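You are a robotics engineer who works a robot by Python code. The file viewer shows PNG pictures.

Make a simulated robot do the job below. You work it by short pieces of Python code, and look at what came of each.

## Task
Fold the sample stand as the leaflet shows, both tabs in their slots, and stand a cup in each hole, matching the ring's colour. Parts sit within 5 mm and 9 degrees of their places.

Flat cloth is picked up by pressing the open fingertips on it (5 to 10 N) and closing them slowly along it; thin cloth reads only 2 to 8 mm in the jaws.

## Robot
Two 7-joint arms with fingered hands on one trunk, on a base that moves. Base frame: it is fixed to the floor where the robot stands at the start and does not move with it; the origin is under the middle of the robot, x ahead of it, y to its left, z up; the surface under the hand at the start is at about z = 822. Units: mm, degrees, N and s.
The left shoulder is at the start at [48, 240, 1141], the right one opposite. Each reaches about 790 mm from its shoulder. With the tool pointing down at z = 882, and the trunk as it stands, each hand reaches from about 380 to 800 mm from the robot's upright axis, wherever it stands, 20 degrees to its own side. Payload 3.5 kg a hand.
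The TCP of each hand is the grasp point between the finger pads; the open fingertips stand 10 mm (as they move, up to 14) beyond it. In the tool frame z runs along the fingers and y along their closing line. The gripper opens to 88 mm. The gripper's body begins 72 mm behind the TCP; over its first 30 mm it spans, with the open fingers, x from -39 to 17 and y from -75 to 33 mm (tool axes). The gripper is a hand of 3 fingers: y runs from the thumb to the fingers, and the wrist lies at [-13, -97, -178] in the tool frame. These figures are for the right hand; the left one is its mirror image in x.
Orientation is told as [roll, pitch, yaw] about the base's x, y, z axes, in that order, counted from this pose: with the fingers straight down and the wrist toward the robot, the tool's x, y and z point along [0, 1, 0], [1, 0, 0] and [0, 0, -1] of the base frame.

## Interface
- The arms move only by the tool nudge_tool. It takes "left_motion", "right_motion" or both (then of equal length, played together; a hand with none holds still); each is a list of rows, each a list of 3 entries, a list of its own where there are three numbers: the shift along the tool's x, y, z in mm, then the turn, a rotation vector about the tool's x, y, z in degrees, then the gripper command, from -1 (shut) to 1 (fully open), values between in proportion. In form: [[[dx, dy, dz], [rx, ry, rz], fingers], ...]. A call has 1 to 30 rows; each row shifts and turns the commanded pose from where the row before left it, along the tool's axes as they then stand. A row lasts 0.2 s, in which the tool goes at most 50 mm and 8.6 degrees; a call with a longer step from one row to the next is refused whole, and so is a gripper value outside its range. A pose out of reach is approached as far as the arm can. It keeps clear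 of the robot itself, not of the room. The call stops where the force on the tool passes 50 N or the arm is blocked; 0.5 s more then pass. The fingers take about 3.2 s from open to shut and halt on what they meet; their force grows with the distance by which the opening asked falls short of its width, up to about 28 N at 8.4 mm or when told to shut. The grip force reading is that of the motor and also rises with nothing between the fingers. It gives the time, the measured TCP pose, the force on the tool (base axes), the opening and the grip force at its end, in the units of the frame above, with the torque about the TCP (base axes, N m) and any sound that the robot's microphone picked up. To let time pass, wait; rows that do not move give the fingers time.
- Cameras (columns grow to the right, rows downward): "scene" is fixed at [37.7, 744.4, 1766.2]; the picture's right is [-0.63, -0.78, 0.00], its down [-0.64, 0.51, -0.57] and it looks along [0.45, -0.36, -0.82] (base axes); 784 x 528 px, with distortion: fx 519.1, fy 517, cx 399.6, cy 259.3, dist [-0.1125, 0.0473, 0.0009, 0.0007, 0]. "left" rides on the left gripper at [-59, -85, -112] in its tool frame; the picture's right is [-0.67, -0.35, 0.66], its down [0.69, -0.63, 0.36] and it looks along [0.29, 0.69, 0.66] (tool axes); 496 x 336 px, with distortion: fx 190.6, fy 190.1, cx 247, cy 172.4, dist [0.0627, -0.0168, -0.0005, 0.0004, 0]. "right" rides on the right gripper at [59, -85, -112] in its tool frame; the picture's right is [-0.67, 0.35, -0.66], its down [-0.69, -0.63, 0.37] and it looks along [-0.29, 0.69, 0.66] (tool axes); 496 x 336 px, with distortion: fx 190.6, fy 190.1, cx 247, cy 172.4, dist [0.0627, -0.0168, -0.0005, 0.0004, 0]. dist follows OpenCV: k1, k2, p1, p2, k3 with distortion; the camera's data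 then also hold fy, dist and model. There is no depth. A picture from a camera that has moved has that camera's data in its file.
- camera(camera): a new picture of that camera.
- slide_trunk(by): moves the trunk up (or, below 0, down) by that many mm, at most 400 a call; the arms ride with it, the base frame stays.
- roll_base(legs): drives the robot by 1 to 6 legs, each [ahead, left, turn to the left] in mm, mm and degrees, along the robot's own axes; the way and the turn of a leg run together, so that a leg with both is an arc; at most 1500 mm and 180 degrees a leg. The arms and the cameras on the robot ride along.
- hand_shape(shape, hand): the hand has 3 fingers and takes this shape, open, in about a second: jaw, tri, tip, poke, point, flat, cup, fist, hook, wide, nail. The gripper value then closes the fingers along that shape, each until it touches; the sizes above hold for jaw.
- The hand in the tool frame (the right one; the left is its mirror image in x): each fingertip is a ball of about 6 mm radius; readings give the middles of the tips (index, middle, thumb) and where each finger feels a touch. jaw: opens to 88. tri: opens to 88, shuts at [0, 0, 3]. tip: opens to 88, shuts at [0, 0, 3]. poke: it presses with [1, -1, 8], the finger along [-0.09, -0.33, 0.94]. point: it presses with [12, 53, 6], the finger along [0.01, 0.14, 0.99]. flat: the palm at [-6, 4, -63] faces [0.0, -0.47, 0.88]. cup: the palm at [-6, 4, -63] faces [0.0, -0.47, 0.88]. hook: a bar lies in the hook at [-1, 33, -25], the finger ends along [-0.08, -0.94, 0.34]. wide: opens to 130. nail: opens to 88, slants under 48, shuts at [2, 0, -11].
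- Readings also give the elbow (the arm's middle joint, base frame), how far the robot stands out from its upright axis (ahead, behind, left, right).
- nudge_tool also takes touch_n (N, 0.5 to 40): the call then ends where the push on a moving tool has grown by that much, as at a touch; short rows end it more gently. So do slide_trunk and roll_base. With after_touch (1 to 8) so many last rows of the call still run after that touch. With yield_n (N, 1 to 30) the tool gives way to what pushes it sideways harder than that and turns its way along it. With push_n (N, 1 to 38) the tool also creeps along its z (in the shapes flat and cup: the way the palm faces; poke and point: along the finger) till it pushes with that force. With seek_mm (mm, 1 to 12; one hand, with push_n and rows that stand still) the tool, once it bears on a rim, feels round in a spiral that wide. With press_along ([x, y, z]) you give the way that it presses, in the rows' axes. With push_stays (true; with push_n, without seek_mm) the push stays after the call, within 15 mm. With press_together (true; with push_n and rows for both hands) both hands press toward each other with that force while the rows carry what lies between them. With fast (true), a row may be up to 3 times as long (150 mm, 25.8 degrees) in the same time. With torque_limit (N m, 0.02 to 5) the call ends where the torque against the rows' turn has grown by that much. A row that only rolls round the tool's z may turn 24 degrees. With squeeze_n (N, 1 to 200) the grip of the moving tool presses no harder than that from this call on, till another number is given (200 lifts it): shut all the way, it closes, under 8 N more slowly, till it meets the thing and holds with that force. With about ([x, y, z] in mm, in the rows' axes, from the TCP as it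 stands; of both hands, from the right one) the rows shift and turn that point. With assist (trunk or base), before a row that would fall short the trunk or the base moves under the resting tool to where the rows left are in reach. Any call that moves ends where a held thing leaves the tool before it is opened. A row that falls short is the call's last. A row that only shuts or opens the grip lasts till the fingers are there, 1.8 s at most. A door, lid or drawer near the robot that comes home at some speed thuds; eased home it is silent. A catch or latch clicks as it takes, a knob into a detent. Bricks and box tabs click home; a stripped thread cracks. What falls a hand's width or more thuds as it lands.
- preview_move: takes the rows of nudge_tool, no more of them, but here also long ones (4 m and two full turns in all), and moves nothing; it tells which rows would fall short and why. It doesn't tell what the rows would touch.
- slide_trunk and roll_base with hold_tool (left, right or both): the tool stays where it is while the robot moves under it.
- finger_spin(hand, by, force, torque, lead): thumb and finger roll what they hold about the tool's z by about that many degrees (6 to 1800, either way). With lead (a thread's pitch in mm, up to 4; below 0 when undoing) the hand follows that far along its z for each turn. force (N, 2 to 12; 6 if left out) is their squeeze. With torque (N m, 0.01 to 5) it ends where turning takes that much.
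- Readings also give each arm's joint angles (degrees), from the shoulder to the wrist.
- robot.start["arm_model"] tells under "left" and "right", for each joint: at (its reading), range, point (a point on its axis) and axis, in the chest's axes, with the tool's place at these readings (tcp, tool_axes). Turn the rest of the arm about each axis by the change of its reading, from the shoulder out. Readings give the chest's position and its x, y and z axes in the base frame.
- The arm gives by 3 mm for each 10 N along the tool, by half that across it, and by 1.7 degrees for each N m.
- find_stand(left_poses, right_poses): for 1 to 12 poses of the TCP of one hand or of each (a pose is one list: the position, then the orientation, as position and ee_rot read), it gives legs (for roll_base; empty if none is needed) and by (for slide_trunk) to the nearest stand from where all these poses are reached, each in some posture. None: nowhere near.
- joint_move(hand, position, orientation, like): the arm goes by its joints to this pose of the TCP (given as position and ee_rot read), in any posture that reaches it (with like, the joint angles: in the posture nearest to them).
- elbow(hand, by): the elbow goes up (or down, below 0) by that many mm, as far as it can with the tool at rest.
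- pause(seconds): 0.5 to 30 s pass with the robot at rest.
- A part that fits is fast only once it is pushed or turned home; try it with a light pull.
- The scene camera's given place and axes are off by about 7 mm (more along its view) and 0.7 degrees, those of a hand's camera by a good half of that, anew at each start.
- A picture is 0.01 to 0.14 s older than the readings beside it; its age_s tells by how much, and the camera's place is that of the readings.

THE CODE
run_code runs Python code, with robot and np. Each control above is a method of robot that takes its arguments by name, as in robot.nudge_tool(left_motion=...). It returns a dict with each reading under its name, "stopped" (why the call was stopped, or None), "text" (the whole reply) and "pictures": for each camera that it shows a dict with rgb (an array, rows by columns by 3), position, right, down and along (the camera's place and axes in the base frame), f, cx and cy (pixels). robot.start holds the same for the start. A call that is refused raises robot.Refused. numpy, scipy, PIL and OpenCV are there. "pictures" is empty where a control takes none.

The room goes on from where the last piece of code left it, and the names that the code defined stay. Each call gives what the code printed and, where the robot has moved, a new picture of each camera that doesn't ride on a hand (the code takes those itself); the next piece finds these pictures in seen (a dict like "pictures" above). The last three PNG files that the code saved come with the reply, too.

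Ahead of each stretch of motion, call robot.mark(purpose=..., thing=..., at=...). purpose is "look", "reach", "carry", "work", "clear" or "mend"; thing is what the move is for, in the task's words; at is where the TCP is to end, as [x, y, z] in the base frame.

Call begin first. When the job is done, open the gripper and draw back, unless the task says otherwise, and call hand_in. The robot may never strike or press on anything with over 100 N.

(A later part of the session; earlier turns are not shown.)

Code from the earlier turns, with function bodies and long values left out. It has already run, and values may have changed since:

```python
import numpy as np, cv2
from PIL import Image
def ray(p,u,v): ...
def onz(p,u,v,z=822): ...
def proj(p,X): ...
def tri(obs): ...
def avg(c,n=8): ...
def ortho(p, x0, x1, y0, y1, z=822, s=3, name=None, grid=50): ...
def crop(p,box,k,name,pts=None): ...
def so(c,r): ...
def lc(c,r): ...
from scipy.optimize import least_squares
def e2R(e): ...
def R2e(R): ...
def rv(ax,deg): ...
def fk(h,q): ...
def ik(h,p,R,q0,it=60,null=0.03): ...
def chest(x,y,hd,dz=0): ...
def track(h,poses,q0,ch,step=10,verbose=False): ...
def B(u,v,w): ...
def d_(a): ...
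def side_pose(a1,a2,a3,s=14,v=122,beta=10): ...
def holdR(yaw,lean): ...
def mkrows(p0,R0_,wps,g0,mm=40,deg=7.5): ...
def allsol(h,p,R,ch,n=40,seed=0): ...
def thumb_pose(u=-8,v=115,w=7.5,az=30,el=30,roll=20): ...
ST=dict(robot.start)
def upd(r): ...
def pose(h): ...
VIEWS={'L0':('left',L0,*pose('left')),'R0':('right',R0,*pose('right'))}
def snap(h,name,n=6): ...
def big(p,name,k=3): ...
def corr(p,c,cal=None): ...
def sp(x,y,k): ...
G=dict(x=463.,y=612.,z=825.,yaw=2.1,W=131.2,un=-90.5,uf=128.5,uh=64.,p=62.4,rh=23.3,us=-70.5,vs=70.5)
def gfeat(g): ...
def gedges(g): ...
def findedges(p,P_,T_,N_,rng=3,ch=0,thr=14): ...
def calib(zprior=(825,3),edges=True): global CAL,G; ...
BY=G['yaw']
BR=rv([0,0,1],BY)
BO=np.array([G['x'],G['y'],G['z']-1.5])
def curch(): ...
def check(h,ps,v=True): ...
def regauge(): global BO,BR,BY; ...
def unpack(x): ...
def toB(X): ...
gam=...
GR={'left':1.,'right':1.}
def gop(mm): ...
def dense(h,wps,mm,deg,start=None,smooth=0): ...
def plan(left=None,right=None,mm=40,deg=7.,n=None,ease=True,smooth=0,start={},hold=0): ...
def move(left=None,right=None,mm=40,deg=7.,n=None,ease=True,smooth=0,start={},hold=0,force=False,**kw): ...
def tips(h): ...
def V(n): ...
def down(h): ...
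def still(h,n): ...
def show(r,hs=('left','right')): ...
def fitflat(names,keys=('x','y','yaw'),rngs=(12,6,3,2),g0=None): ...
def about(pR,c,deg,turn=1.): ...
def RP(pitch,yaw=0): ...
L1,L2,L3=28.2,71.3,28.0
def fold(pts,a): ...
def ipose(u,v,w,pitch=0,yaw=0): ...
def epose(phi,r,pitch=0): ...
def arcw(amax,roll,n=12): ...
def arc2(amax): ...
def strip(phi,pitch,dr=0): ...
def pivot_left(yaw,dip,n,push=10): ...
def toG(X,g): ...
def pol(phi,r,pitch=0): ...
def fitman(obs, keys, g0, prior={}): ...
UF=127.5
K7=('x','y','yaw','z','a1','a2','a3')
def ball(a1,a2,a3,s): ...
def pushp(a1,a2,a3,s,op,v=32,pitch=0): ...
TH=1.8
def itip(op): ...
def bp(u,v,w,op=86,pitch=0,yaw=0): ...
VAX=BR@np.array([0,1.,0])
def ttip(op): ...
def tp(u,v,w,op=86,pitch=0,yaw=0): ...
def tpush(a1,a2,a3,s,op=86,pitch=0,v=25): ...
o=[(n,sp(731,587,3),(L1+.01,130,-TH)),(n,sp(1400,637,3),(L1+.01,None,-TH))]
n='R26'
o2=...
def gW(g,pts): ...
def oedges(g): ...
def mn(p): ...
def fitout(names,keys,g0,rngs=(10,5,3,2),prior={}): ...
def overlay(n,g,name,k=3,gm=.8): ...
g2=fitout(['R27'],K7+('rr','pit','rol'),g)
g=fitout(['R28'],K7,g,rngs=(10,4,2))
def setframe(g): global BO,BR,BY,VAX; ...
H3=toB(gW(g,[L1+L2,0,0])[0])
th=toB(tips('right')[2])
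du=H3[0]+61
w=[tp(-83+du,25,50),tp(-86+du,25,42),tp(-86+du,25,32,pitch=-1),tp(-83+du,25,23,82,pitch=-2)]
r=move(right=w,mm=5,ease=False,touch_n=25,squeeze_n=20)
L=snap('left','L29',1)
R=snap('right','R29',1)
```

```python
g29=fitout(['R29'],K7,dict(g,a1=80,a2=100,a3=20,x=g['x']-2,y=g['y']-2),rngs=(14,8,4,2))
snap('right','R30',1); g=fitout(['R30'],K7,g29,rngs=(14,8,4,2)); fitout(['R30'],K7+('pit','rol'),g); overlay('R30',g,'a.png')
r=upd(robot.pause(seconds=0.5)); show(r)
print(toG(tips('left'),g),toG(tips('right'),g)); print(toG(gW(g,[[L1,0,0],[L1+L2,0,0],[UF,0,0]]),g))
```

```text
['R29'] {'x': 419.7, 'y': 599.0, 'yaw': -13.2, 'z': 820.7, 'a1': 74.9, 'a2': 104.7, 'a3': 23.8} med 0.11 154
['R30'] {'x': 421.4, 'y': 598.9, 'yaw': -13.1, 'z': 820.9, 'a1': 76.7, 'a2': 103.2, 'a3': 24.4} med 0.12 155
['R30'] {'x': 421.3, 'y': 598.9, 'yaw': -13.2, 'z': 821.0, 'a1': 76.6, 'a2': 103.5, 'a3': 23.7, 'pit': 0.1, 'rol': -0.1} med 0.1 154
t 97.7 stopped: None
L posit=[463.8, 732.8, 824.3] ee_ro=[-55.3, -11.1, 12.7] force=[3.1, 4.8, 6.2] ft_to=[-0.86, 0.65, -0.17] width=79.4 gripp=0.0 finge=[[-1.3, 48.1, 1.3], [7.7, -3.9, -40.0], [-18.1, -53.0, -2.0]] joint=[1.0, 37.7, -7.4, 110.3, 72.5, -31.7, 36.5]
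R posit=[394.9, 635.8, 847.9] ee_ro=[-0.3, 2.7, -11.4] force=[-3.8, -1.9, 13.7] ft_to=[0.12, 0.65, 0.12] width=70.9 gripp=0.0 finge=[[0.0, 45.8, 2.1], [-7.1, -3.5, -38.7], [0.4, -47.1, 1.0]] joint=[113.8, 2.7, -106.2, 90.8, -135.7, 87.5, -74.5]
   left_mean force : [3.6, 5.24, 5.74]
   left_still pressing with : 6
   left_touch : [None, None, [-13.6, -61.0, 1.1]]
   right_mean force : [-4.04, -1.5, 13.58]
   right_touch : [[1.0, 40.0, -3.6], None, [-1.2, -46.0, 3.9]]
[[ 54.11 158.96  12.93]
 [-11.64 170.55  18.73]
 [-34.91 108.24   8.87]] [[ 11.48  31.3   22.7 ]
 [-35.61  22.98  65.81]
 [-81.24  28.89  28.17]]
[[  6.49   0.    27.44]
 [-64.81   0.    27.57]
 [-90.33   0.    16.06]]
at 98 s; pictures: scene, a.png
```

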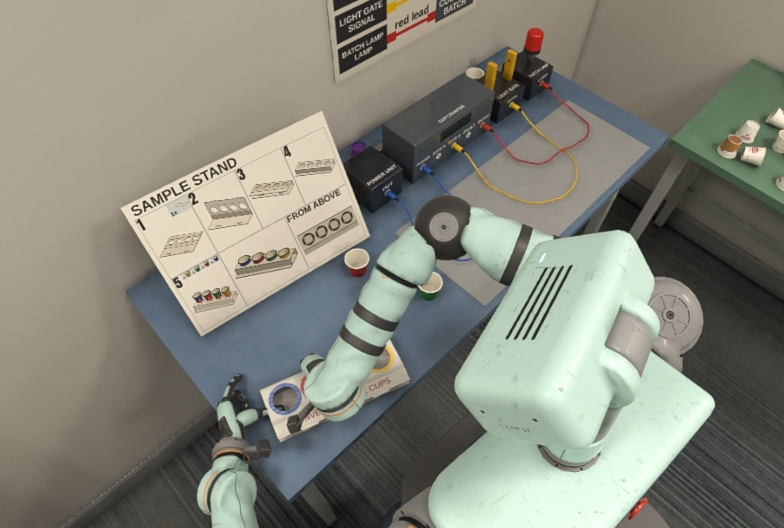

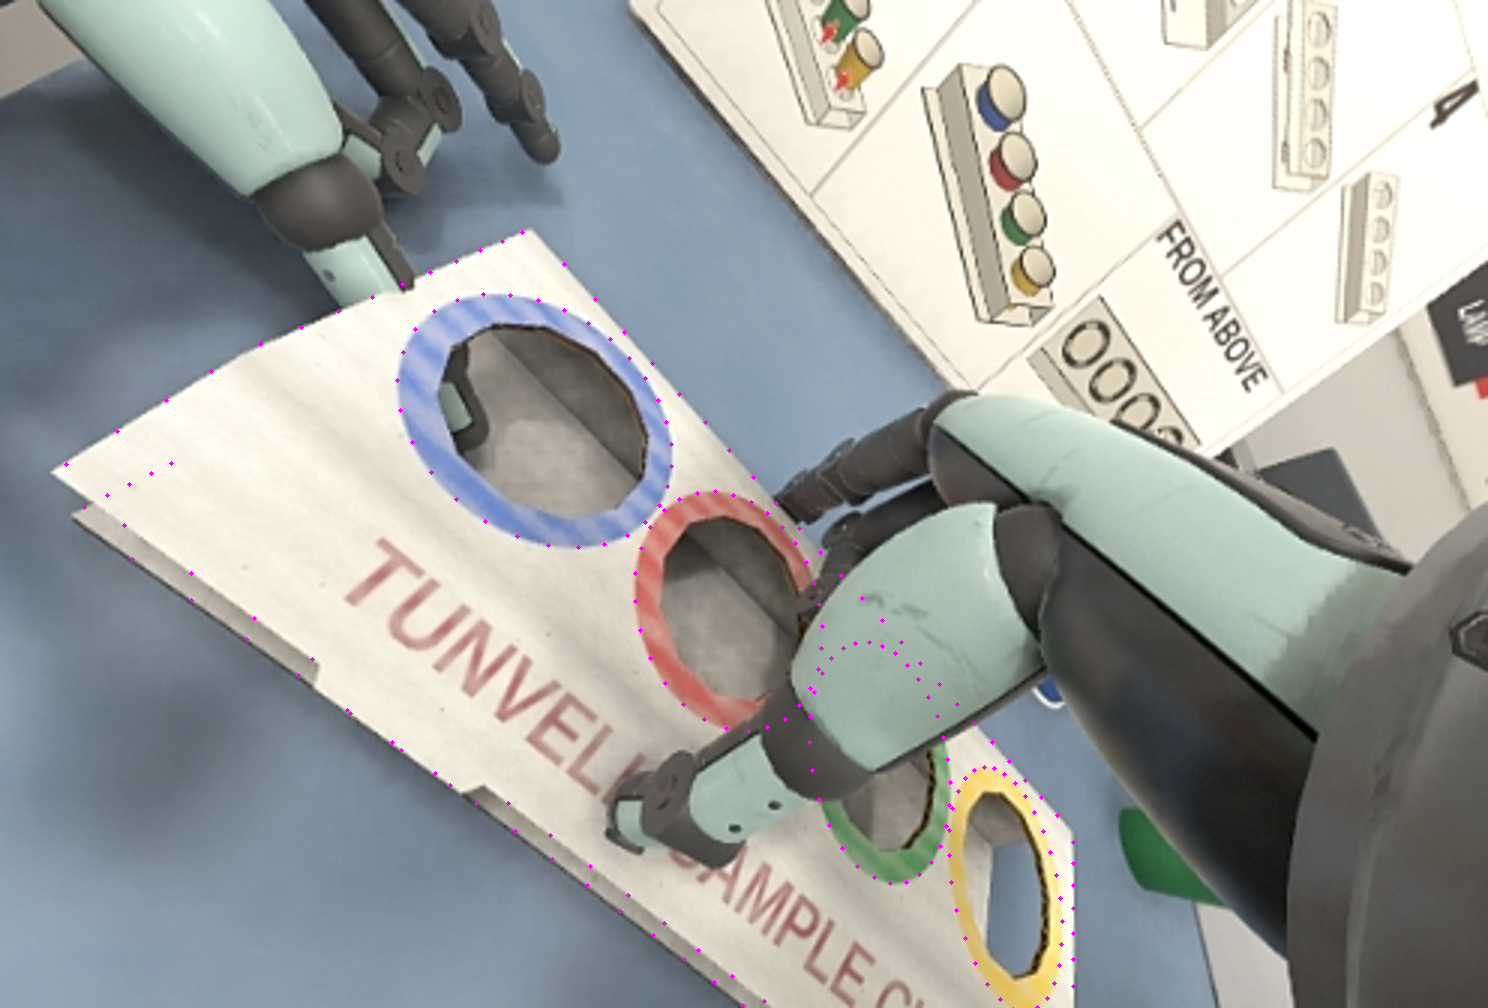

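```python
setframe(g)
def grip2(th,ix,v=30,short=0):
    # pose from the wanted places (u,w) of thumb and index ball
    th=np.array(th,float);ix=np.array(ix,float); d=np.linalg.norm(ix-th)
    ops=np.linspace(50,86,73); op=float(np.interp(d,[np.linalg.norm(itip(o)-ttip(o)) for o in ops],ops))
    e=itip(op)-ttip(op); pitch=np.degrees(np.arctan2(ix[1]-th[1],ix[0]-th[0])+np.arctan2(e[2],e[1]))
    R_=RP(pitch); m=(th+ix)/2
    return B(m[0],v,m[1])-R_@(itip(op)+ttip(op))/2,R_,gop(op+2*(op>85)-short)
def state(n,g,keys=K7,rngs=(14,8,4,2),**guess):
    snap('right',n,1); g=fitout([n],keys,dict(g,**guess),rngs=rngs)
    c=toG(gW(g,[[L1,0,0],[L1+L2,0,0],[UF+3,0,-TH/2]]),g); t=toG(tips('right'),g)
    print(' h2,h3,tab',c[:,[0,2]].round(1).tolist(),'index',t[0].round(1),'thumb',t[2].round(1),'s',((t[2]-c[1])@d_(g['a1']+g['a2']+g['a3'])).round(1),'Lthumb',toG(tips('left')[2],g).round(1))
    return g
w=[grip2((-82,41),(12,25)),grip2((-89,41),(9.5,25))]
robot.mark(purpose='work',thing='sample stand (third fold)',at=w[-1][0].tolist())
r=move(right=w,mm=5,deg=4,ease=False,hold=1); show(r)
g=state('R31',g,a2=97,a3=14); overlay('R31',g,'a.png')
```

```text
t 99.4 stopped: None
L posit=[463.4, 732.7, 827.0] ee_ro=[-54.8, -11.4, 12.5] force=[0.8, 3.9, 6.6] ft_to=[-0.62, 0.51, -0.1] width=79.4 gripp=0.0 finge=[[-1.3, 48.1, 1.3], [7.7, -3.9, -40.0], [-16.2, -54.5, -2.3]] joint=[0.7, 37.4, -6.9, 111.2, 71.3, -32.4, 37.4]
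R posit=[392.9, 635.7, 852.1] ee_ro=[0.3, 8.1, -13.2] force=[0.5, -2.7, 6.5] ft_to=[0.05, 0.28, 0.06] width=75.0 gripp=0.1 finge=[[0.3, 44.4, 3.8], [-7.1, -3.5, -38.7], [2.2, -47.8, 0.2]] joint=[112.4, 4.9, -103.5, 90.0, -131.6, 86.2, -77.1]
   left_still pressing with : 6
   left_touch : [None, None, [-12.4, -61.5, 0.8]]
   right_touch : [[0.8, 37.1, -3.6], None, [-0.5, -47.5, 4.5]]
['R31'] {'x': 414.5, 'y': 599.6, 'yaw': -15.1, 'z': 822.5, 'a1': 77.6, 'a2': 98.8, 'a3': 15.0} med 0.13 149
 h2,h3,tab [[6.0, 27.5], [-65.1, 32.0], [-95.7, 26.8]] index [13.2 31.  19.6] thumb [-77.6  29.8  36.2] s 11.4 Lthumb [-33.9 108.5   8. ]
at 100 s; pictures: scene, a.png
```

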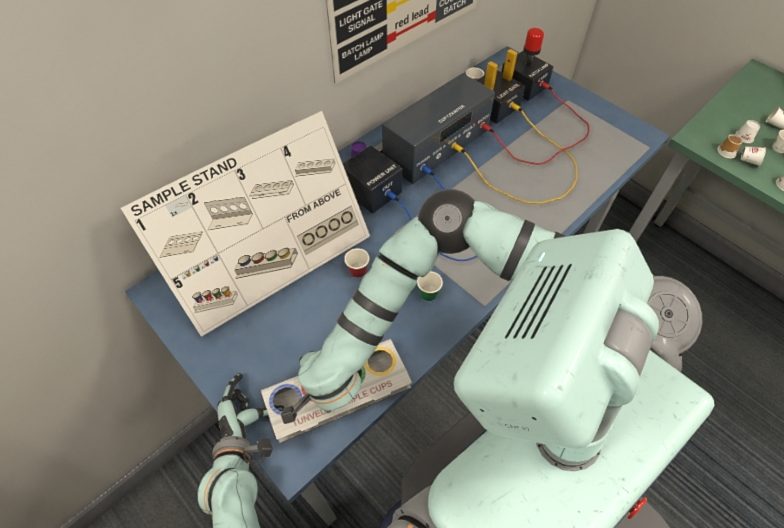

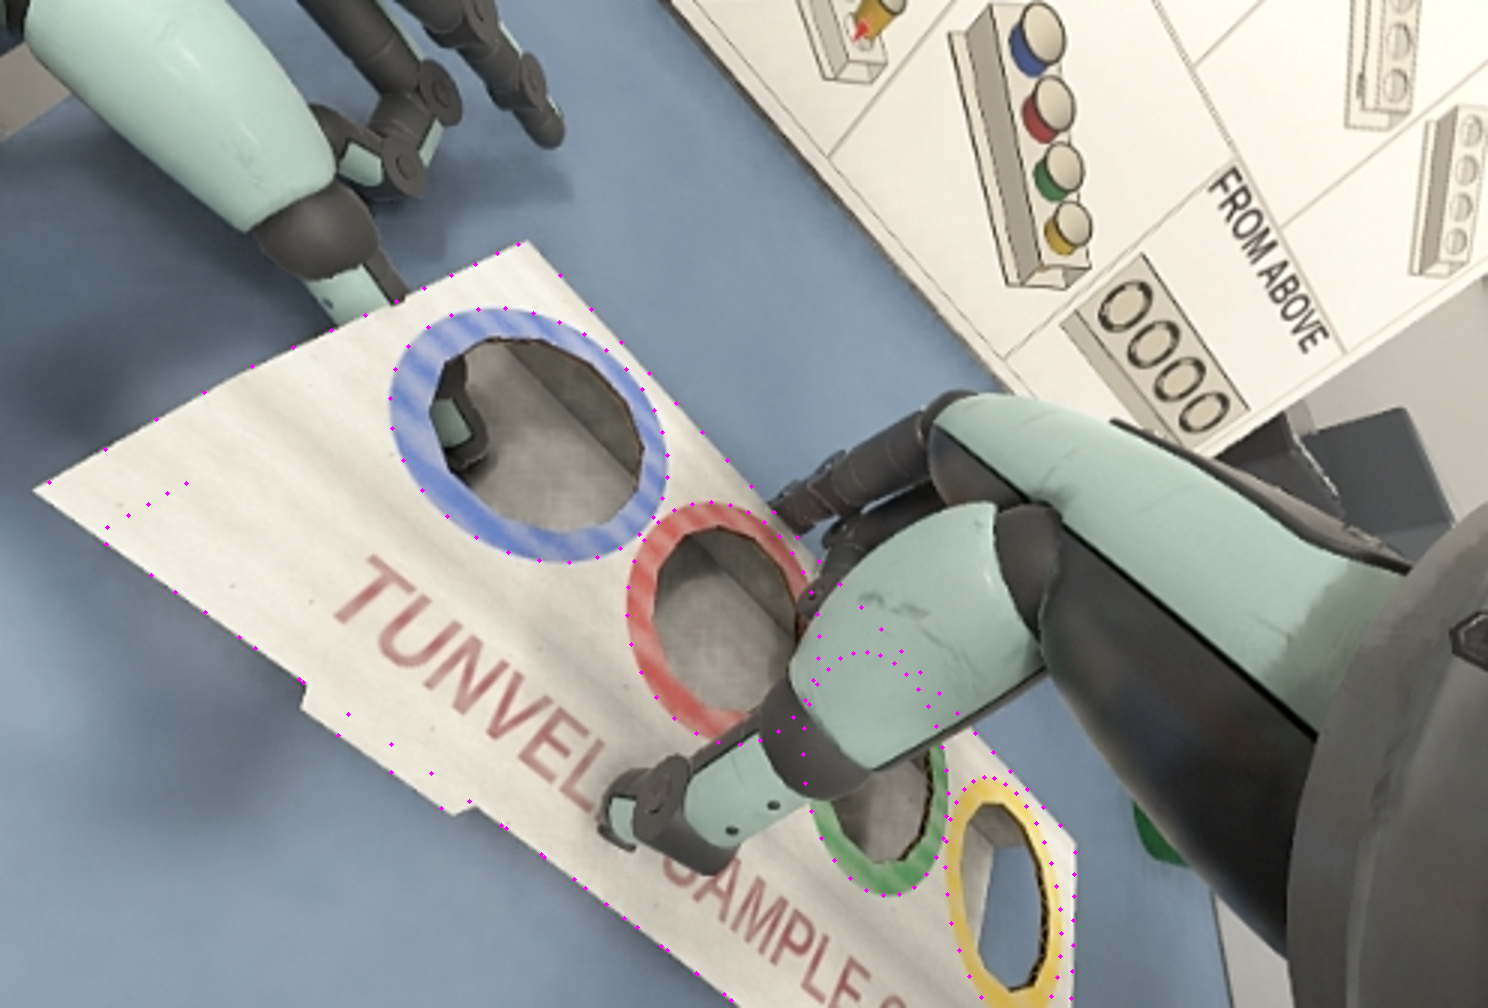

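```python
setframe(g)
w=[tp(-75,29,46,pitch=-5),tp(-63,28,58,pitch=0)]
robot.mark(purpose='mend',thing='sample stand (wider grip for the third fold)',at=w[-1][0].tolist())
r=move(right=w,mm=9,deg=4,squeeze_n=200); show(r)
g=state('R32',g,a1=70,a2=91,a3=9,rngs=(20,12,6,3,2)); overlay('R32',g,'a.png')
```

```text
t 101.4 stopped: None
L posit=[463.2, 729.6, 830.7] ee_ro=[-54.3, -11.6, 12.8] force=[0.0, -3.5, 7.9] ft_to=[-0.2, 0.52, 0.18] width=79.4 gripp=0.1 finge=[[-1.3, 48.1, 1.3], [7.7, -3.9, -40.0], [-12.6, -54.9, -2.2]] joint=[0.6, 36.6, -6.3, 112.2, 68.9, -33.9, 39.5]
R posit=[409.3, 630.6, 878.8] ee_ro=[0.0, -0.1, -15.1] force=[-0.5, 0.2, 0.5] ft_to=[-0.02, 0.01, 0.0] width=72.1 gripp=0.0 finge=[[-0.4, 48.8, 1.9], [-7.1, -3.5, -38.7], [2.2, -45.6, -0.2]] joint=[118.1, 4.1, -105.4, 91.2, -133.7, 90.4, -74.3]
   left_still pressing with : 6
   left_touch : [None, None, [-7.8, -61.6, 0.0]]
   right_touch : [None, None, [6.3, -50.3, 7.1]]
['R32'] {'x': 415.5, 'y': 599.4, 'yaw': -15.1, 'z': 820.4, 'a1': 64.6, 'a2': 97.5, 'a3': 9.9} med 0.13 154
 h2,h3,tab [[12.1, 25.5], [-55.7, 47.4], [-86.3, 52.7]] index [34.7 28.1 56.6] thumb [-59.7  30.8  58.6] s 5.4 Lthumb [-34.7 107.   10.6]
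at 102 s; pictures: scene, a.png
```

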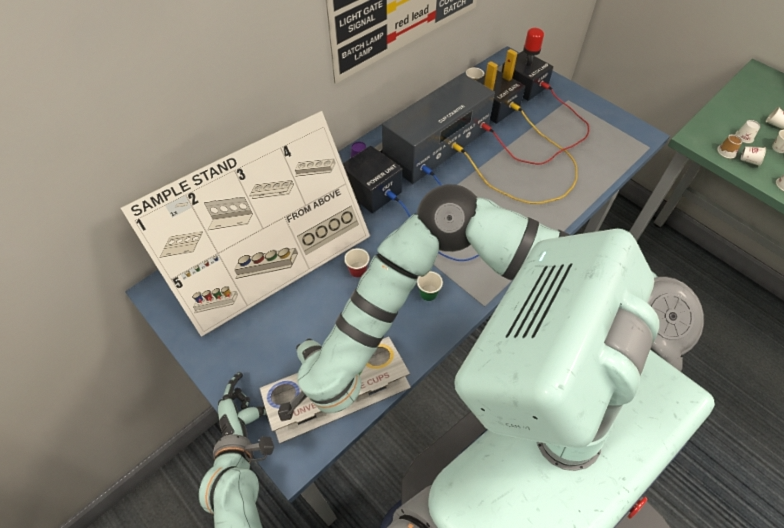

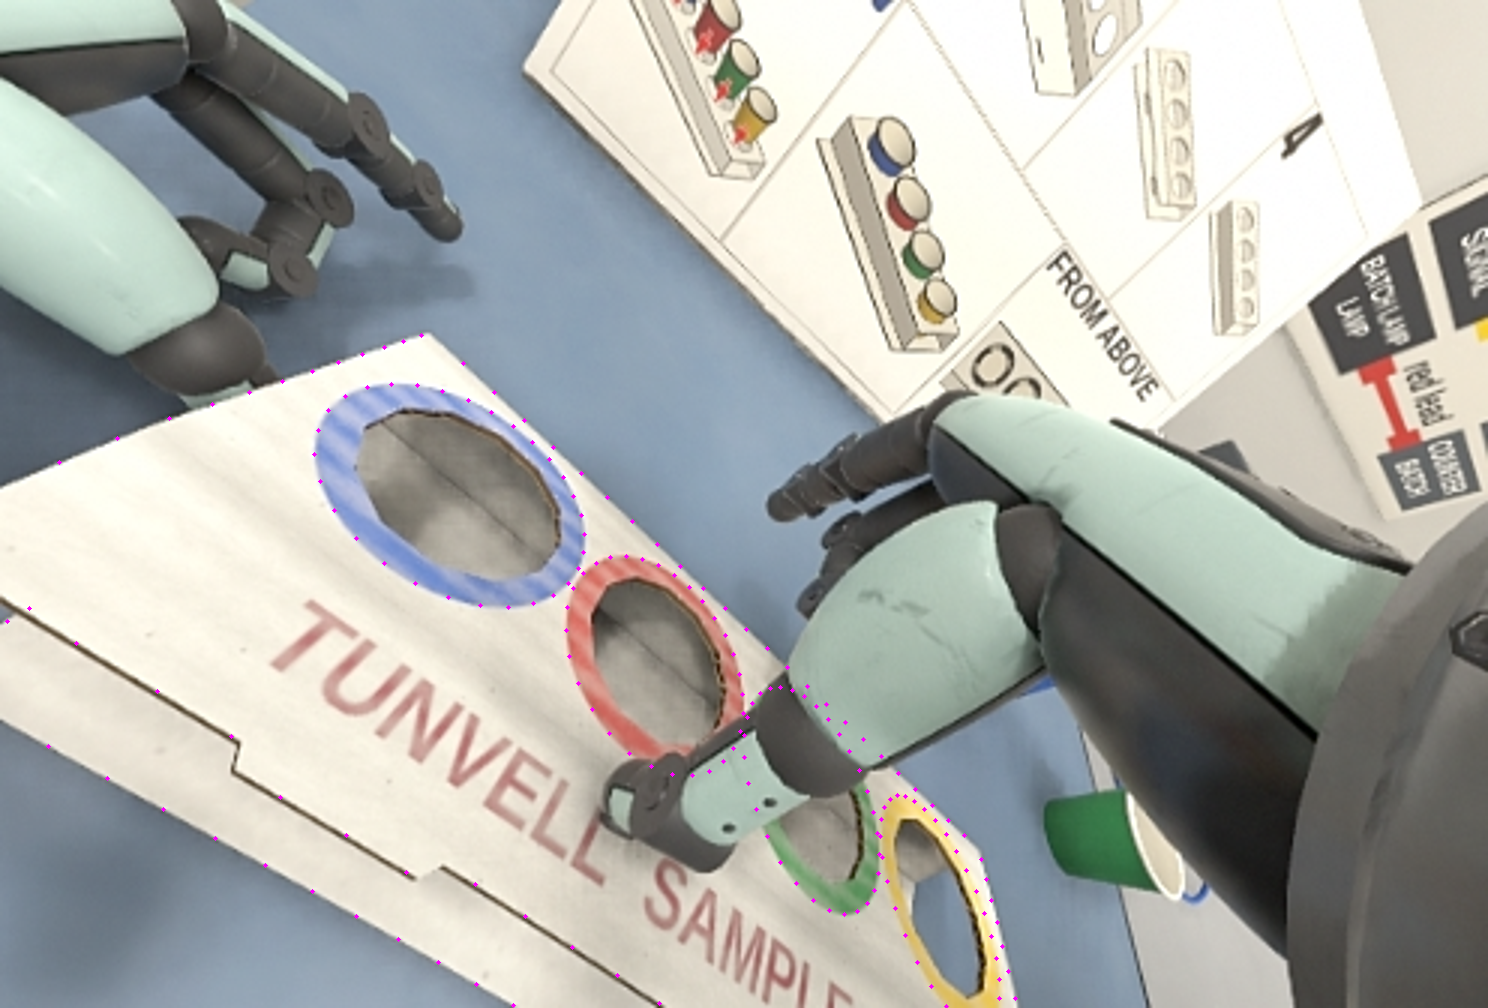

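```python
t,R_=pose('right'); tgt=t+BR@[9,0,-3]
robot.mark(purpose='mend',thing='sample stand (wider grip for the third fold)',at=tgt.tolist())
r=move(right=[(tgt,R_)],mm=6,ease=False)
r=upd(robot.hand_shape(shape='wide',hand='right')); GR['right']=1.; show(r)
g=state('R33',g,a1=68,a2=89,rngs=(20,12,6,3,2)); overlay('R33',g,'a.png'); big(gam(snap('left','L33',1)),'b.png',2)
```

```text
t 103.8 stopped: None
L posit=[463.8, 730.9, 833.5] ee_ro=[-54.1, -11.7, 12.7] force=[-0.4, -1.0, 7.2] ft_to=[-0.13, 0.47, 0.08] width=79.4 gripp=0.0 finge=[[-1.3, 48.1, 1.3], [7.7, -3.9, -40.0], [-7.4, -54.2, -1.5]] joint=[0.6, 36.8, -5.9, 112.9, 68.7, -34.5, 40.4]
R posit=[418.6, 627.8, 876.4] ee_ro=[0.0, -0.1, -15.0] force=[-0.4, -0.7, 0.8] ft_to=[0.0, 0.02, 0.0] width=128.3 gripp=0.2 finge=[[4.6, 70.2, -12.2], [-8.4, 66.7, -7.5], [-0.3, -70.1, -11.9]] joint=[117.5, 4.7, -106.0, 90.4, -133.8, 89.5, -75.0]
   left_still pressing with : 6
   left_touch : [None, None, [-2.8, -62.2, 1.8]]
['R33'] {'x': 416.1, 'y': 599.8, 'yaw': -15.1, 'z': 821.0, 'a1': 64.6, 'a2': 91.8, 'a3': 9.4} med 0.1 141
 h2,h3,tab [[12.1, 25.5], [-53.2, 54.0], [-83.0, 62.5]] index [65.3 32.4 67.7] thumb [-75.   27.3  67.2] s 24.4 Lthumb [-34.8 110.9   8.2]
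at 105 s; pictures: scene, a.png, b.png
```

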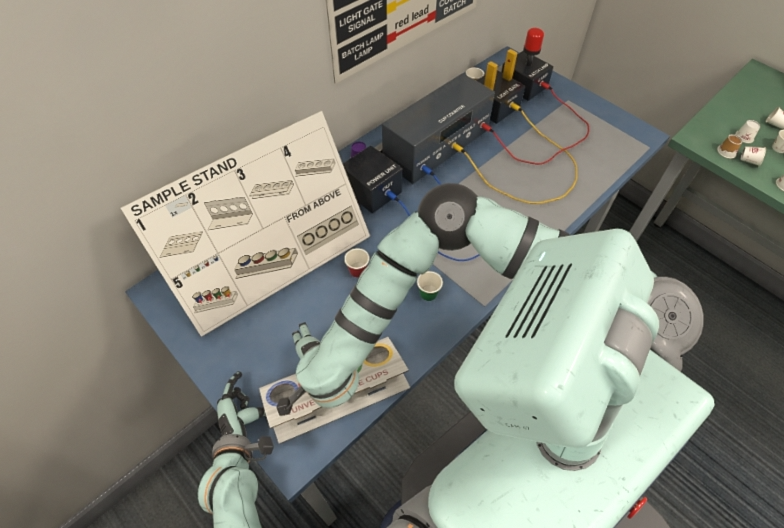

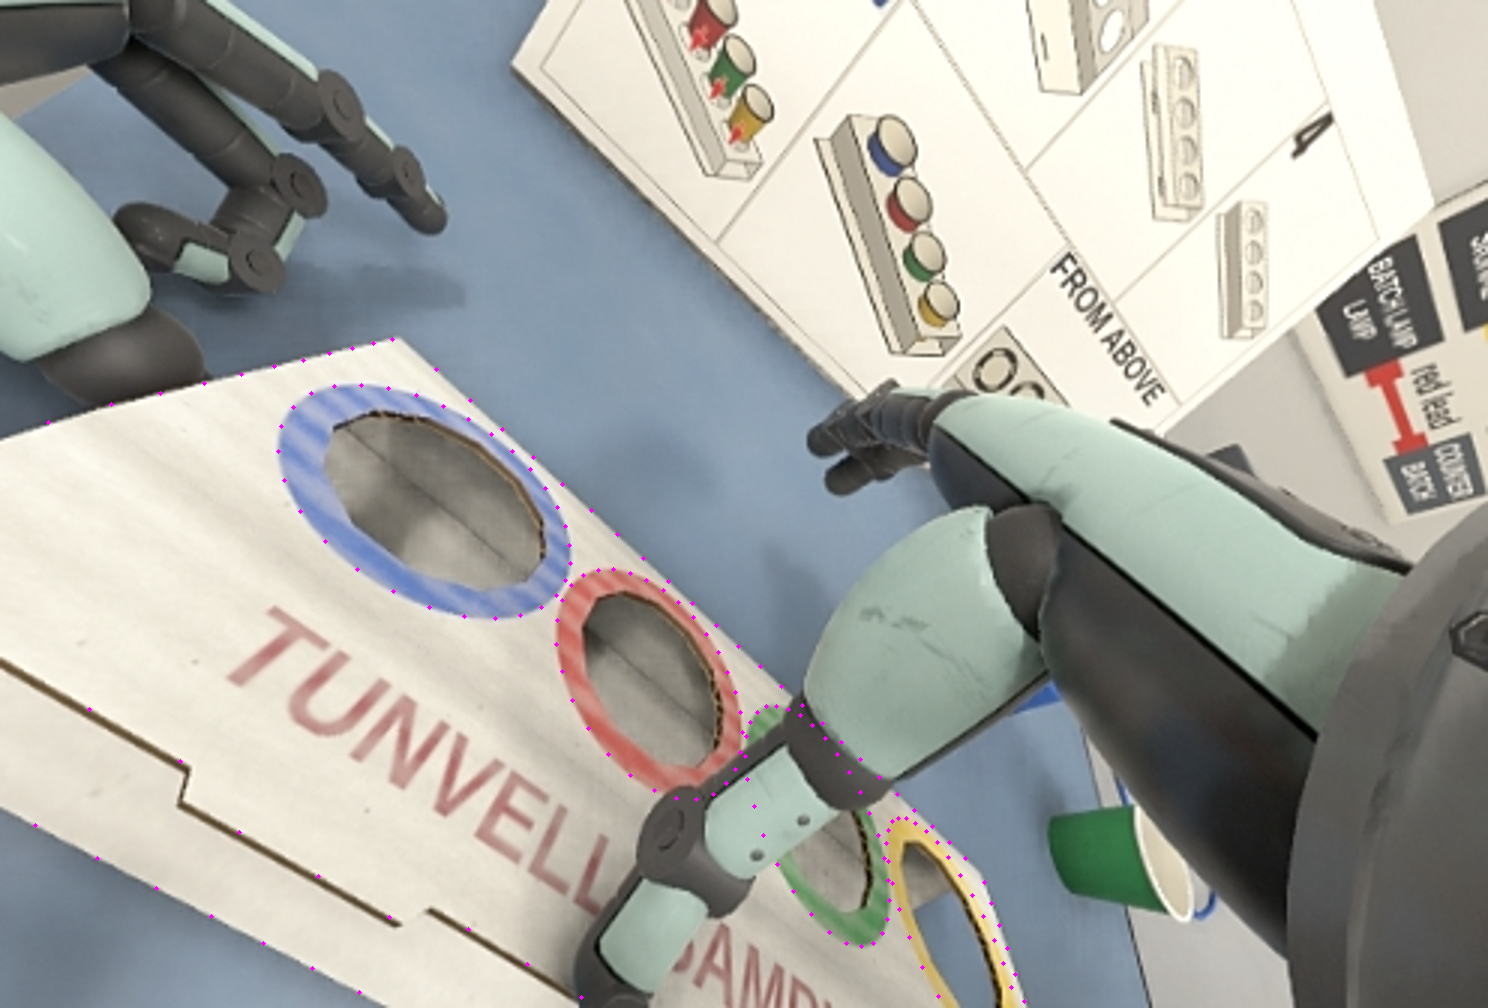

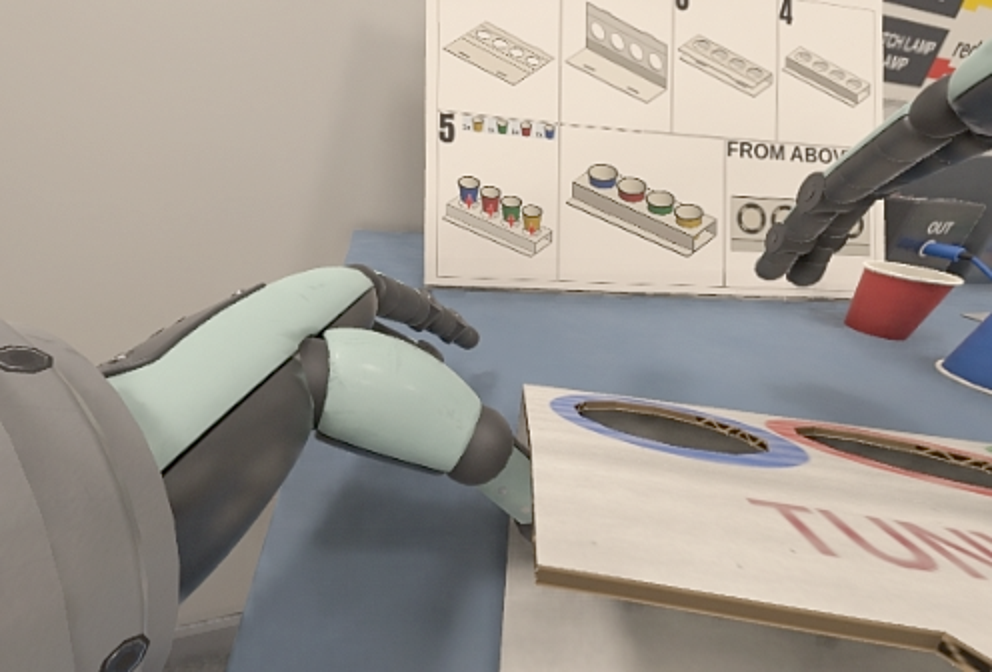

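```python
setframe(g)
TT=np.array(ST['right_fingertips'][2])
def wp(u,w,pitch=0,tt=None,gr=1.,v=28):
    R_=RP(pitch); return B(u,v,w)-R_@(TT if tt is None else np.array(tt)),R_,gr
w=[wp(-80,56),wp(-83.5,43.5),wp(-85,31,1),wp(-83,19,3)]
robot.mark(purpose='work',thing='sample stand (third fold)',at=w[-1][0].tolist())
r=move(right=w,mm=5,ease=False,touch_n=25); show(r)
g=state('R34',g,a1=72,a2=106,a3=38,rngs=(20,12,6,3,2)); overlay('R34',g,'a.png'); big(gam(snap('left','L34',1)),'b.png',2)
```

```text
t 107.8 stopped: None
L posit=[463.7, 731.6, 829.5] ee_ro=[-55.3, -11.7, 12.8] force=[1.9, 4.8, 4.3] ft_to=[-0.76, 0.42, -0.12] width=77.7 gripp=0.1 finge=[[-1.3, 48.1, 1.3], [7.7, -3.9, -40.0], [-12.4, -52.7, -0.7]] joint=[0.7, 37.3, -6.8, 111.5, 71.0, -32.2, 37.6]
R posit=[408.9, 630.4, 835.9] ee_ro=[0.2, -1.9, -15.1] force=[-1.1, -0.6, 14.9] ft_to=[0.2, 0.76, 0.03] width=128.8 gripp=0.0 finge=[[4.6, 70.2, -12.2], [-9.9, 71.2, -11.3], [1.4, -71.3, -12.5]] joint=[113.1, 0.0, -109.1, 88.0, -138.9, 89.8, -70.6]
   left_still pressing with : 6
   left_touch : [None, None, [-7.7, -59.9, 1.4]]
   right_touch : [None, None, [0.4, -53.4, -18.0]]
['R34'] {'x': 416.4, 'y': 599.1, 'yaw': -16.0, 'z': 822.2, 'a1': 67.8, 'a2': 107.8, 'a3': 36.2} med 0.1 139
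 h2,h3,tab [[10.6, 26.1], [-60.4, 31.6], [-87.3, 16.0]] index [53.9 33.7 28.3] thumb [-87.5  28.3  23.9] s 27.0 Lthumb [-35.  108.8   7. ]
at 109 s; pictures: scene, a.png, b.png
```

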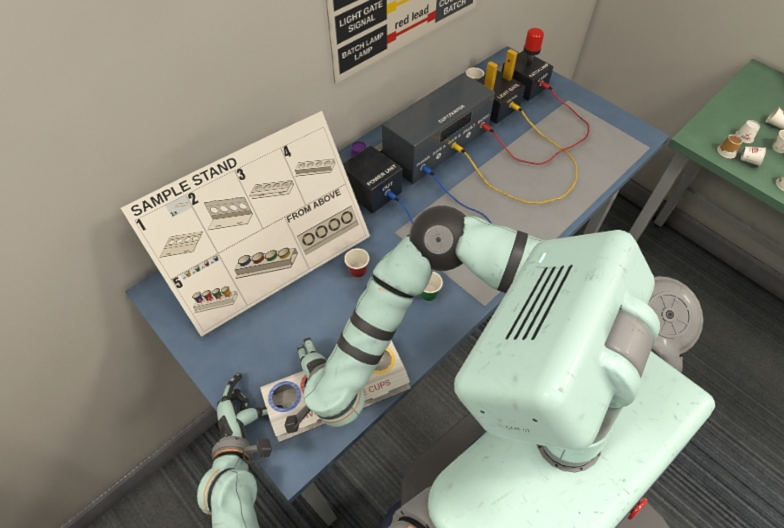

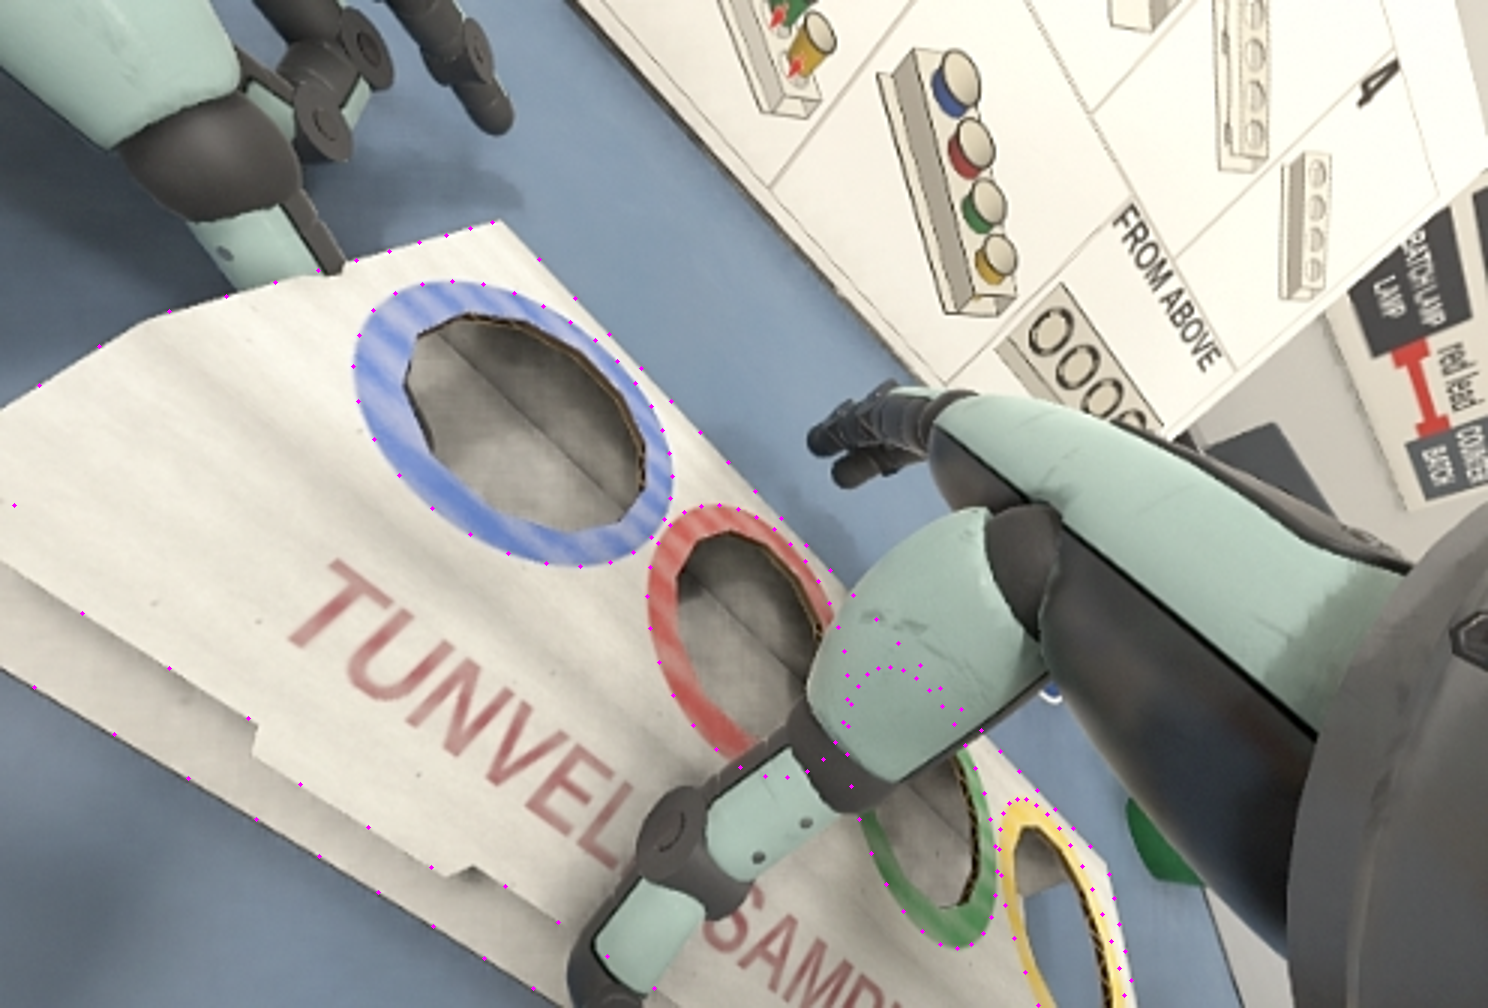

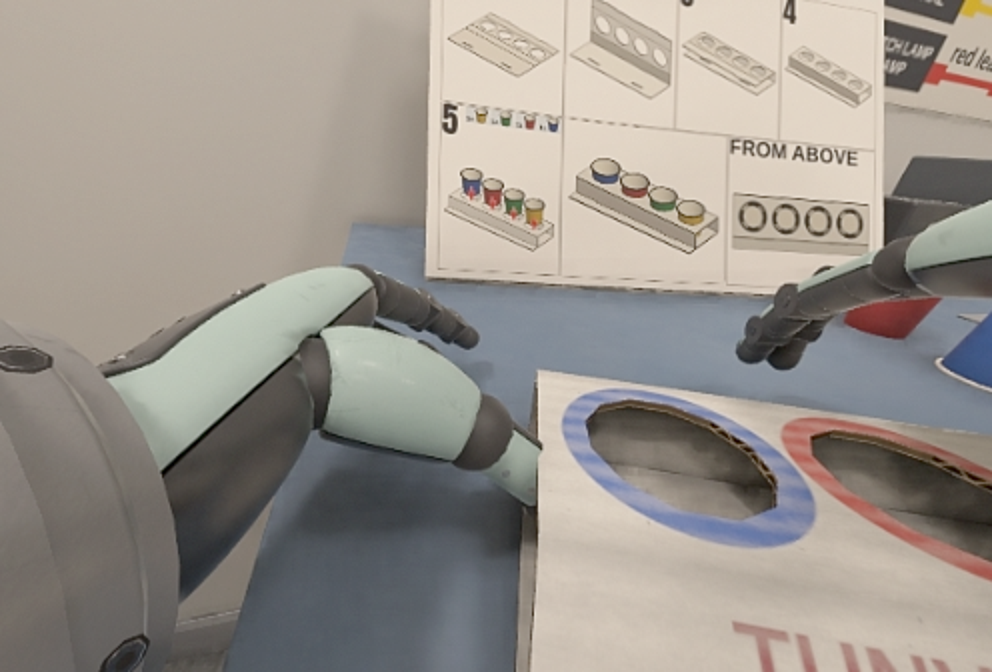

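```python
setframe(g)
def wt(op): return np.array([0,-(op/2+6),np.interp(op,[0,60,88,108,128],[3,2.5,1,-4,-12])])
def gw(op): return float(np.clip(op/65-1,-1,1))
def wq(u,w,op,pitch=2,short=0): return wp(u,w,pitch,wt(op),gw(op-short))
w=[wq(u,w_,op) for u,w_,op in zip(np.linspace(-86,-82,6),np.linspace(23,19,6),np.linspace(124,104,6))]
robot.mark(purpose='work',thing='sample stand (third fold)',at=w[-1][0].tolist())
rows=mkrows(*pose('right'),w,1)
r=upd(robot.nudge_tool(right_motion=rows)); GR['right']=rows[-1][2]; show(r)
g=state('R35',g,a1=68,a2=104,a3=55,rngs=(20,12,6,3,2)); overlay('R35',g,'a.png'); big(gam(snap('left','L35',1)),'b.png',2)
```

```text
t 110.9 stopped: None
L posit=[464.8, 731.0, 828.8] ee_ro=[-54.6, -11.4, 12.7] force=[2.4, 0.6, 6.4] ft_to=[-0.34, 0.52, 0.02] width=78.2 gripp=0.1 finge=[[-1.3, 48.1, 1.3], [7.7, -3.9, -40.0], [-12.4, -52.7, -0.7]] joint=[0.8, 37.0, -6.7, 111.6, 69.9, -33.2, 38.8]
R posit=[401.3, 633.7, 838.1] ee_ro=[-0.5, -3.0, -16.0] force=[-3.5, 0.3, 3.5] ft_to=[0.04, 0.18, 0.01] width=112.8 gripp=7.1 finge=[[5.6, 56.5, -4.1], [-9.2, 59.7, -4.4], [-1.2, -61.7, -4.9]] joint=[113.0, -1.6, -108.3, 87.7, -140.2, 93.6, -71.0]
   left_still pressing with : 6
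   left_touch : [None, None, [-7.7, -60.3, 1.0]]
   right_touch : [None, None, [-0.3, -54.7, -6.4]]
['R35'] {'x': 419.9, 'y': 598.4, 'yaw': -14.4, 'z': 821.6, 'a1': 64.1, 'a2': 108.5, 'a3': 46.0} med 0.11 154
 h2,h3,tab [[12.3, 25.4], [-58.4, 34.6], [-83.2, 15.9]] index [29.5 33.7 23.5] thumb [-88.7  30.2  18.2] s 33.9 Lthumb [-34.4 109.3   7.1]
at 112 s; pictures: scene, a.png, b.png
```

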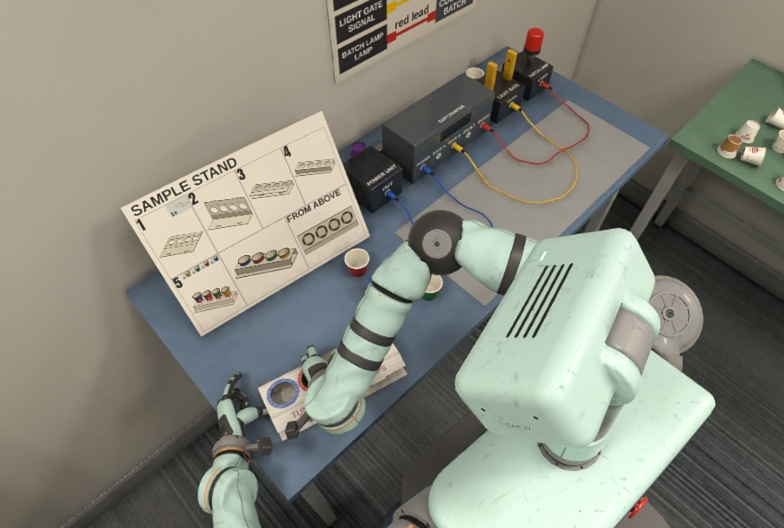

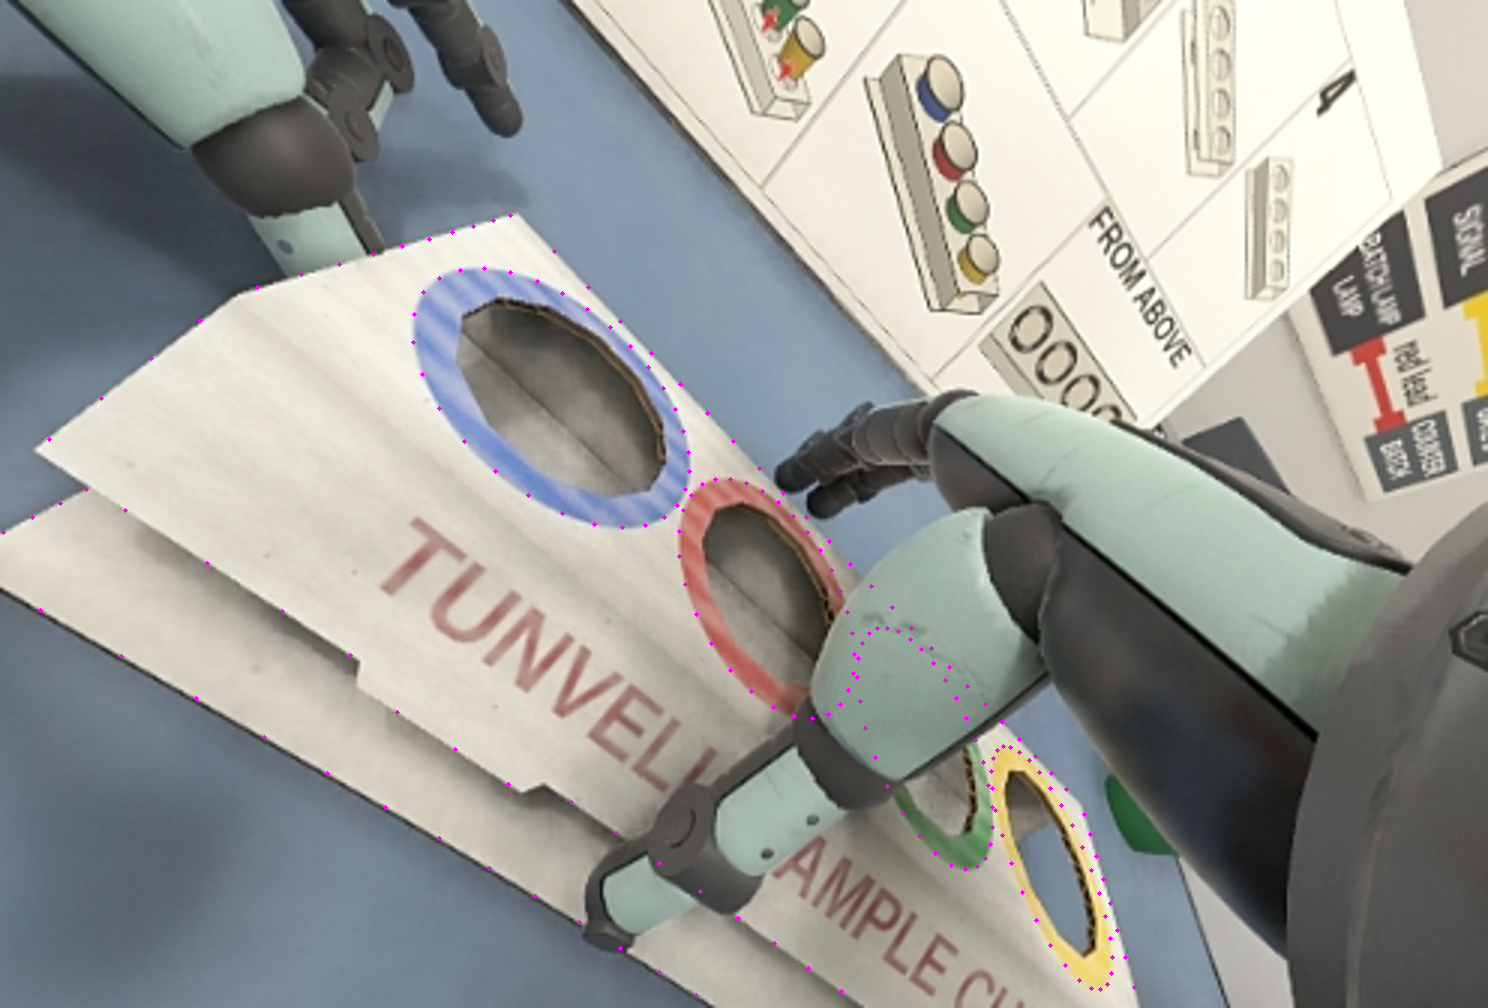

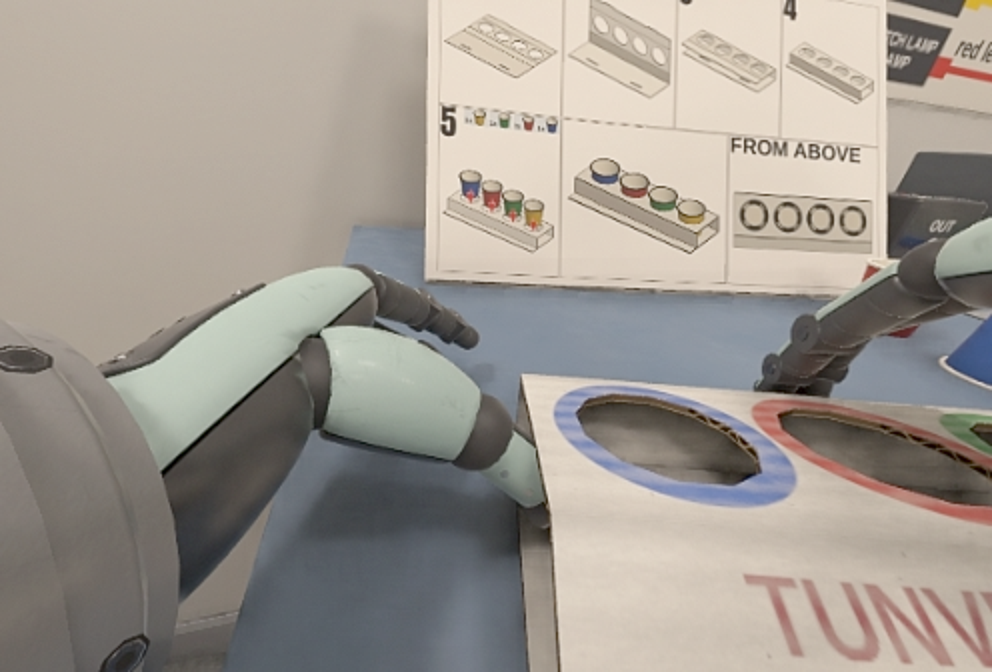

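```python
setframe(g)
w=[wq(u,w_,op,pt,3) for u,w_,op,pt in [(-87.3,15.8,103,4),(-85.6,13.3,99,5),(-83.6,11,95,6),(-81.3,9,91,7),(-79,7.5,87,8)]]
rows=mkrows(*pose('right'),w,1); rows.append([[0,0,0],[0,0,0],rows[-1][2]])
t=robot.preview_move(right_motion=rows)['text']; print(t[:120]); assert 'every row' in t
robot.mark(purpose='work',thing='sample stand (third fold)',at=w[-1][0].tolist())
r=upd(robot.nudge_tool(right_motion=rows)); GR['right']=rows[-1][2]; show(r)
g=state('R36',g,a1=66,a2=104,a3=68,rngs=(20,12,6,3,2)); overlay('R36',g,'a.png'); big(gam(snap('left','L36',1)),'b.png',2)
```

```text
every row is in reach
right fingertips at the last pose, as now bent (base frame): [[455.0, 623.0, 845.0], [452.0, 609.0
t 115.9 stopped: None
L posit=[464.0, 731.5, 832.6] ee_ro=[-54.2, -11.8, 12.6] force=[0.5, -1.4, 7.4] ft_to=[-0.18, 0.39, 0.13] width=77.4 gripp=0.0 finge=[[-1.3, 48.1, 1.3], [7.7, -3.9, -40.0], [-8.3, -52.8, -1.4]] joint=[0.7, 36.9, -6.2, 112.6, 68.8, -34.0, 40.0]
R posit=[398.5, 631.8, 835.1] ee_ro=[0.1, -8.1, -14.6] force=[1.1, 1.8, 3.9] ft_to=[0.07, 0.19, 0.01] width=96.3 gripp=12.5 finge=[[4.7, 53.1, -0.1], [-8.9, 53.2, 1.0], [1.4, -50.4, 0.5]] joint=[110.8, -2.4, -107.4, 89.7, -150.3, 101.4, -71.9]
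   left_still pressing with : 6
   left_touch : [None, None, [-4.0, -59.5, 1.1]]
   right_touch : [[5.7, 48.8, -4.4], [-10.4, 49.5, -4.1], [1.8, -43.7, -16.5]]
['R36'] {'x': 430.2, 'y': 599.0, 'yaw': -9.4, 'z': 822.5, 'a1': 62.4, 'a2': 106.3, 'a3': 46.6} med 0.11 161
 h2,h3,tab [[13.1, 25.0], [-56.8, 39.0], [-82.7, 21.8]] index [16.1 27.1 20.2] thumb [-86.2  33.1   5. ] s 43.6 Lthumb [-36.4 112.9   6.7]
at 117 s; pictures: scene, a.png, b.png
```

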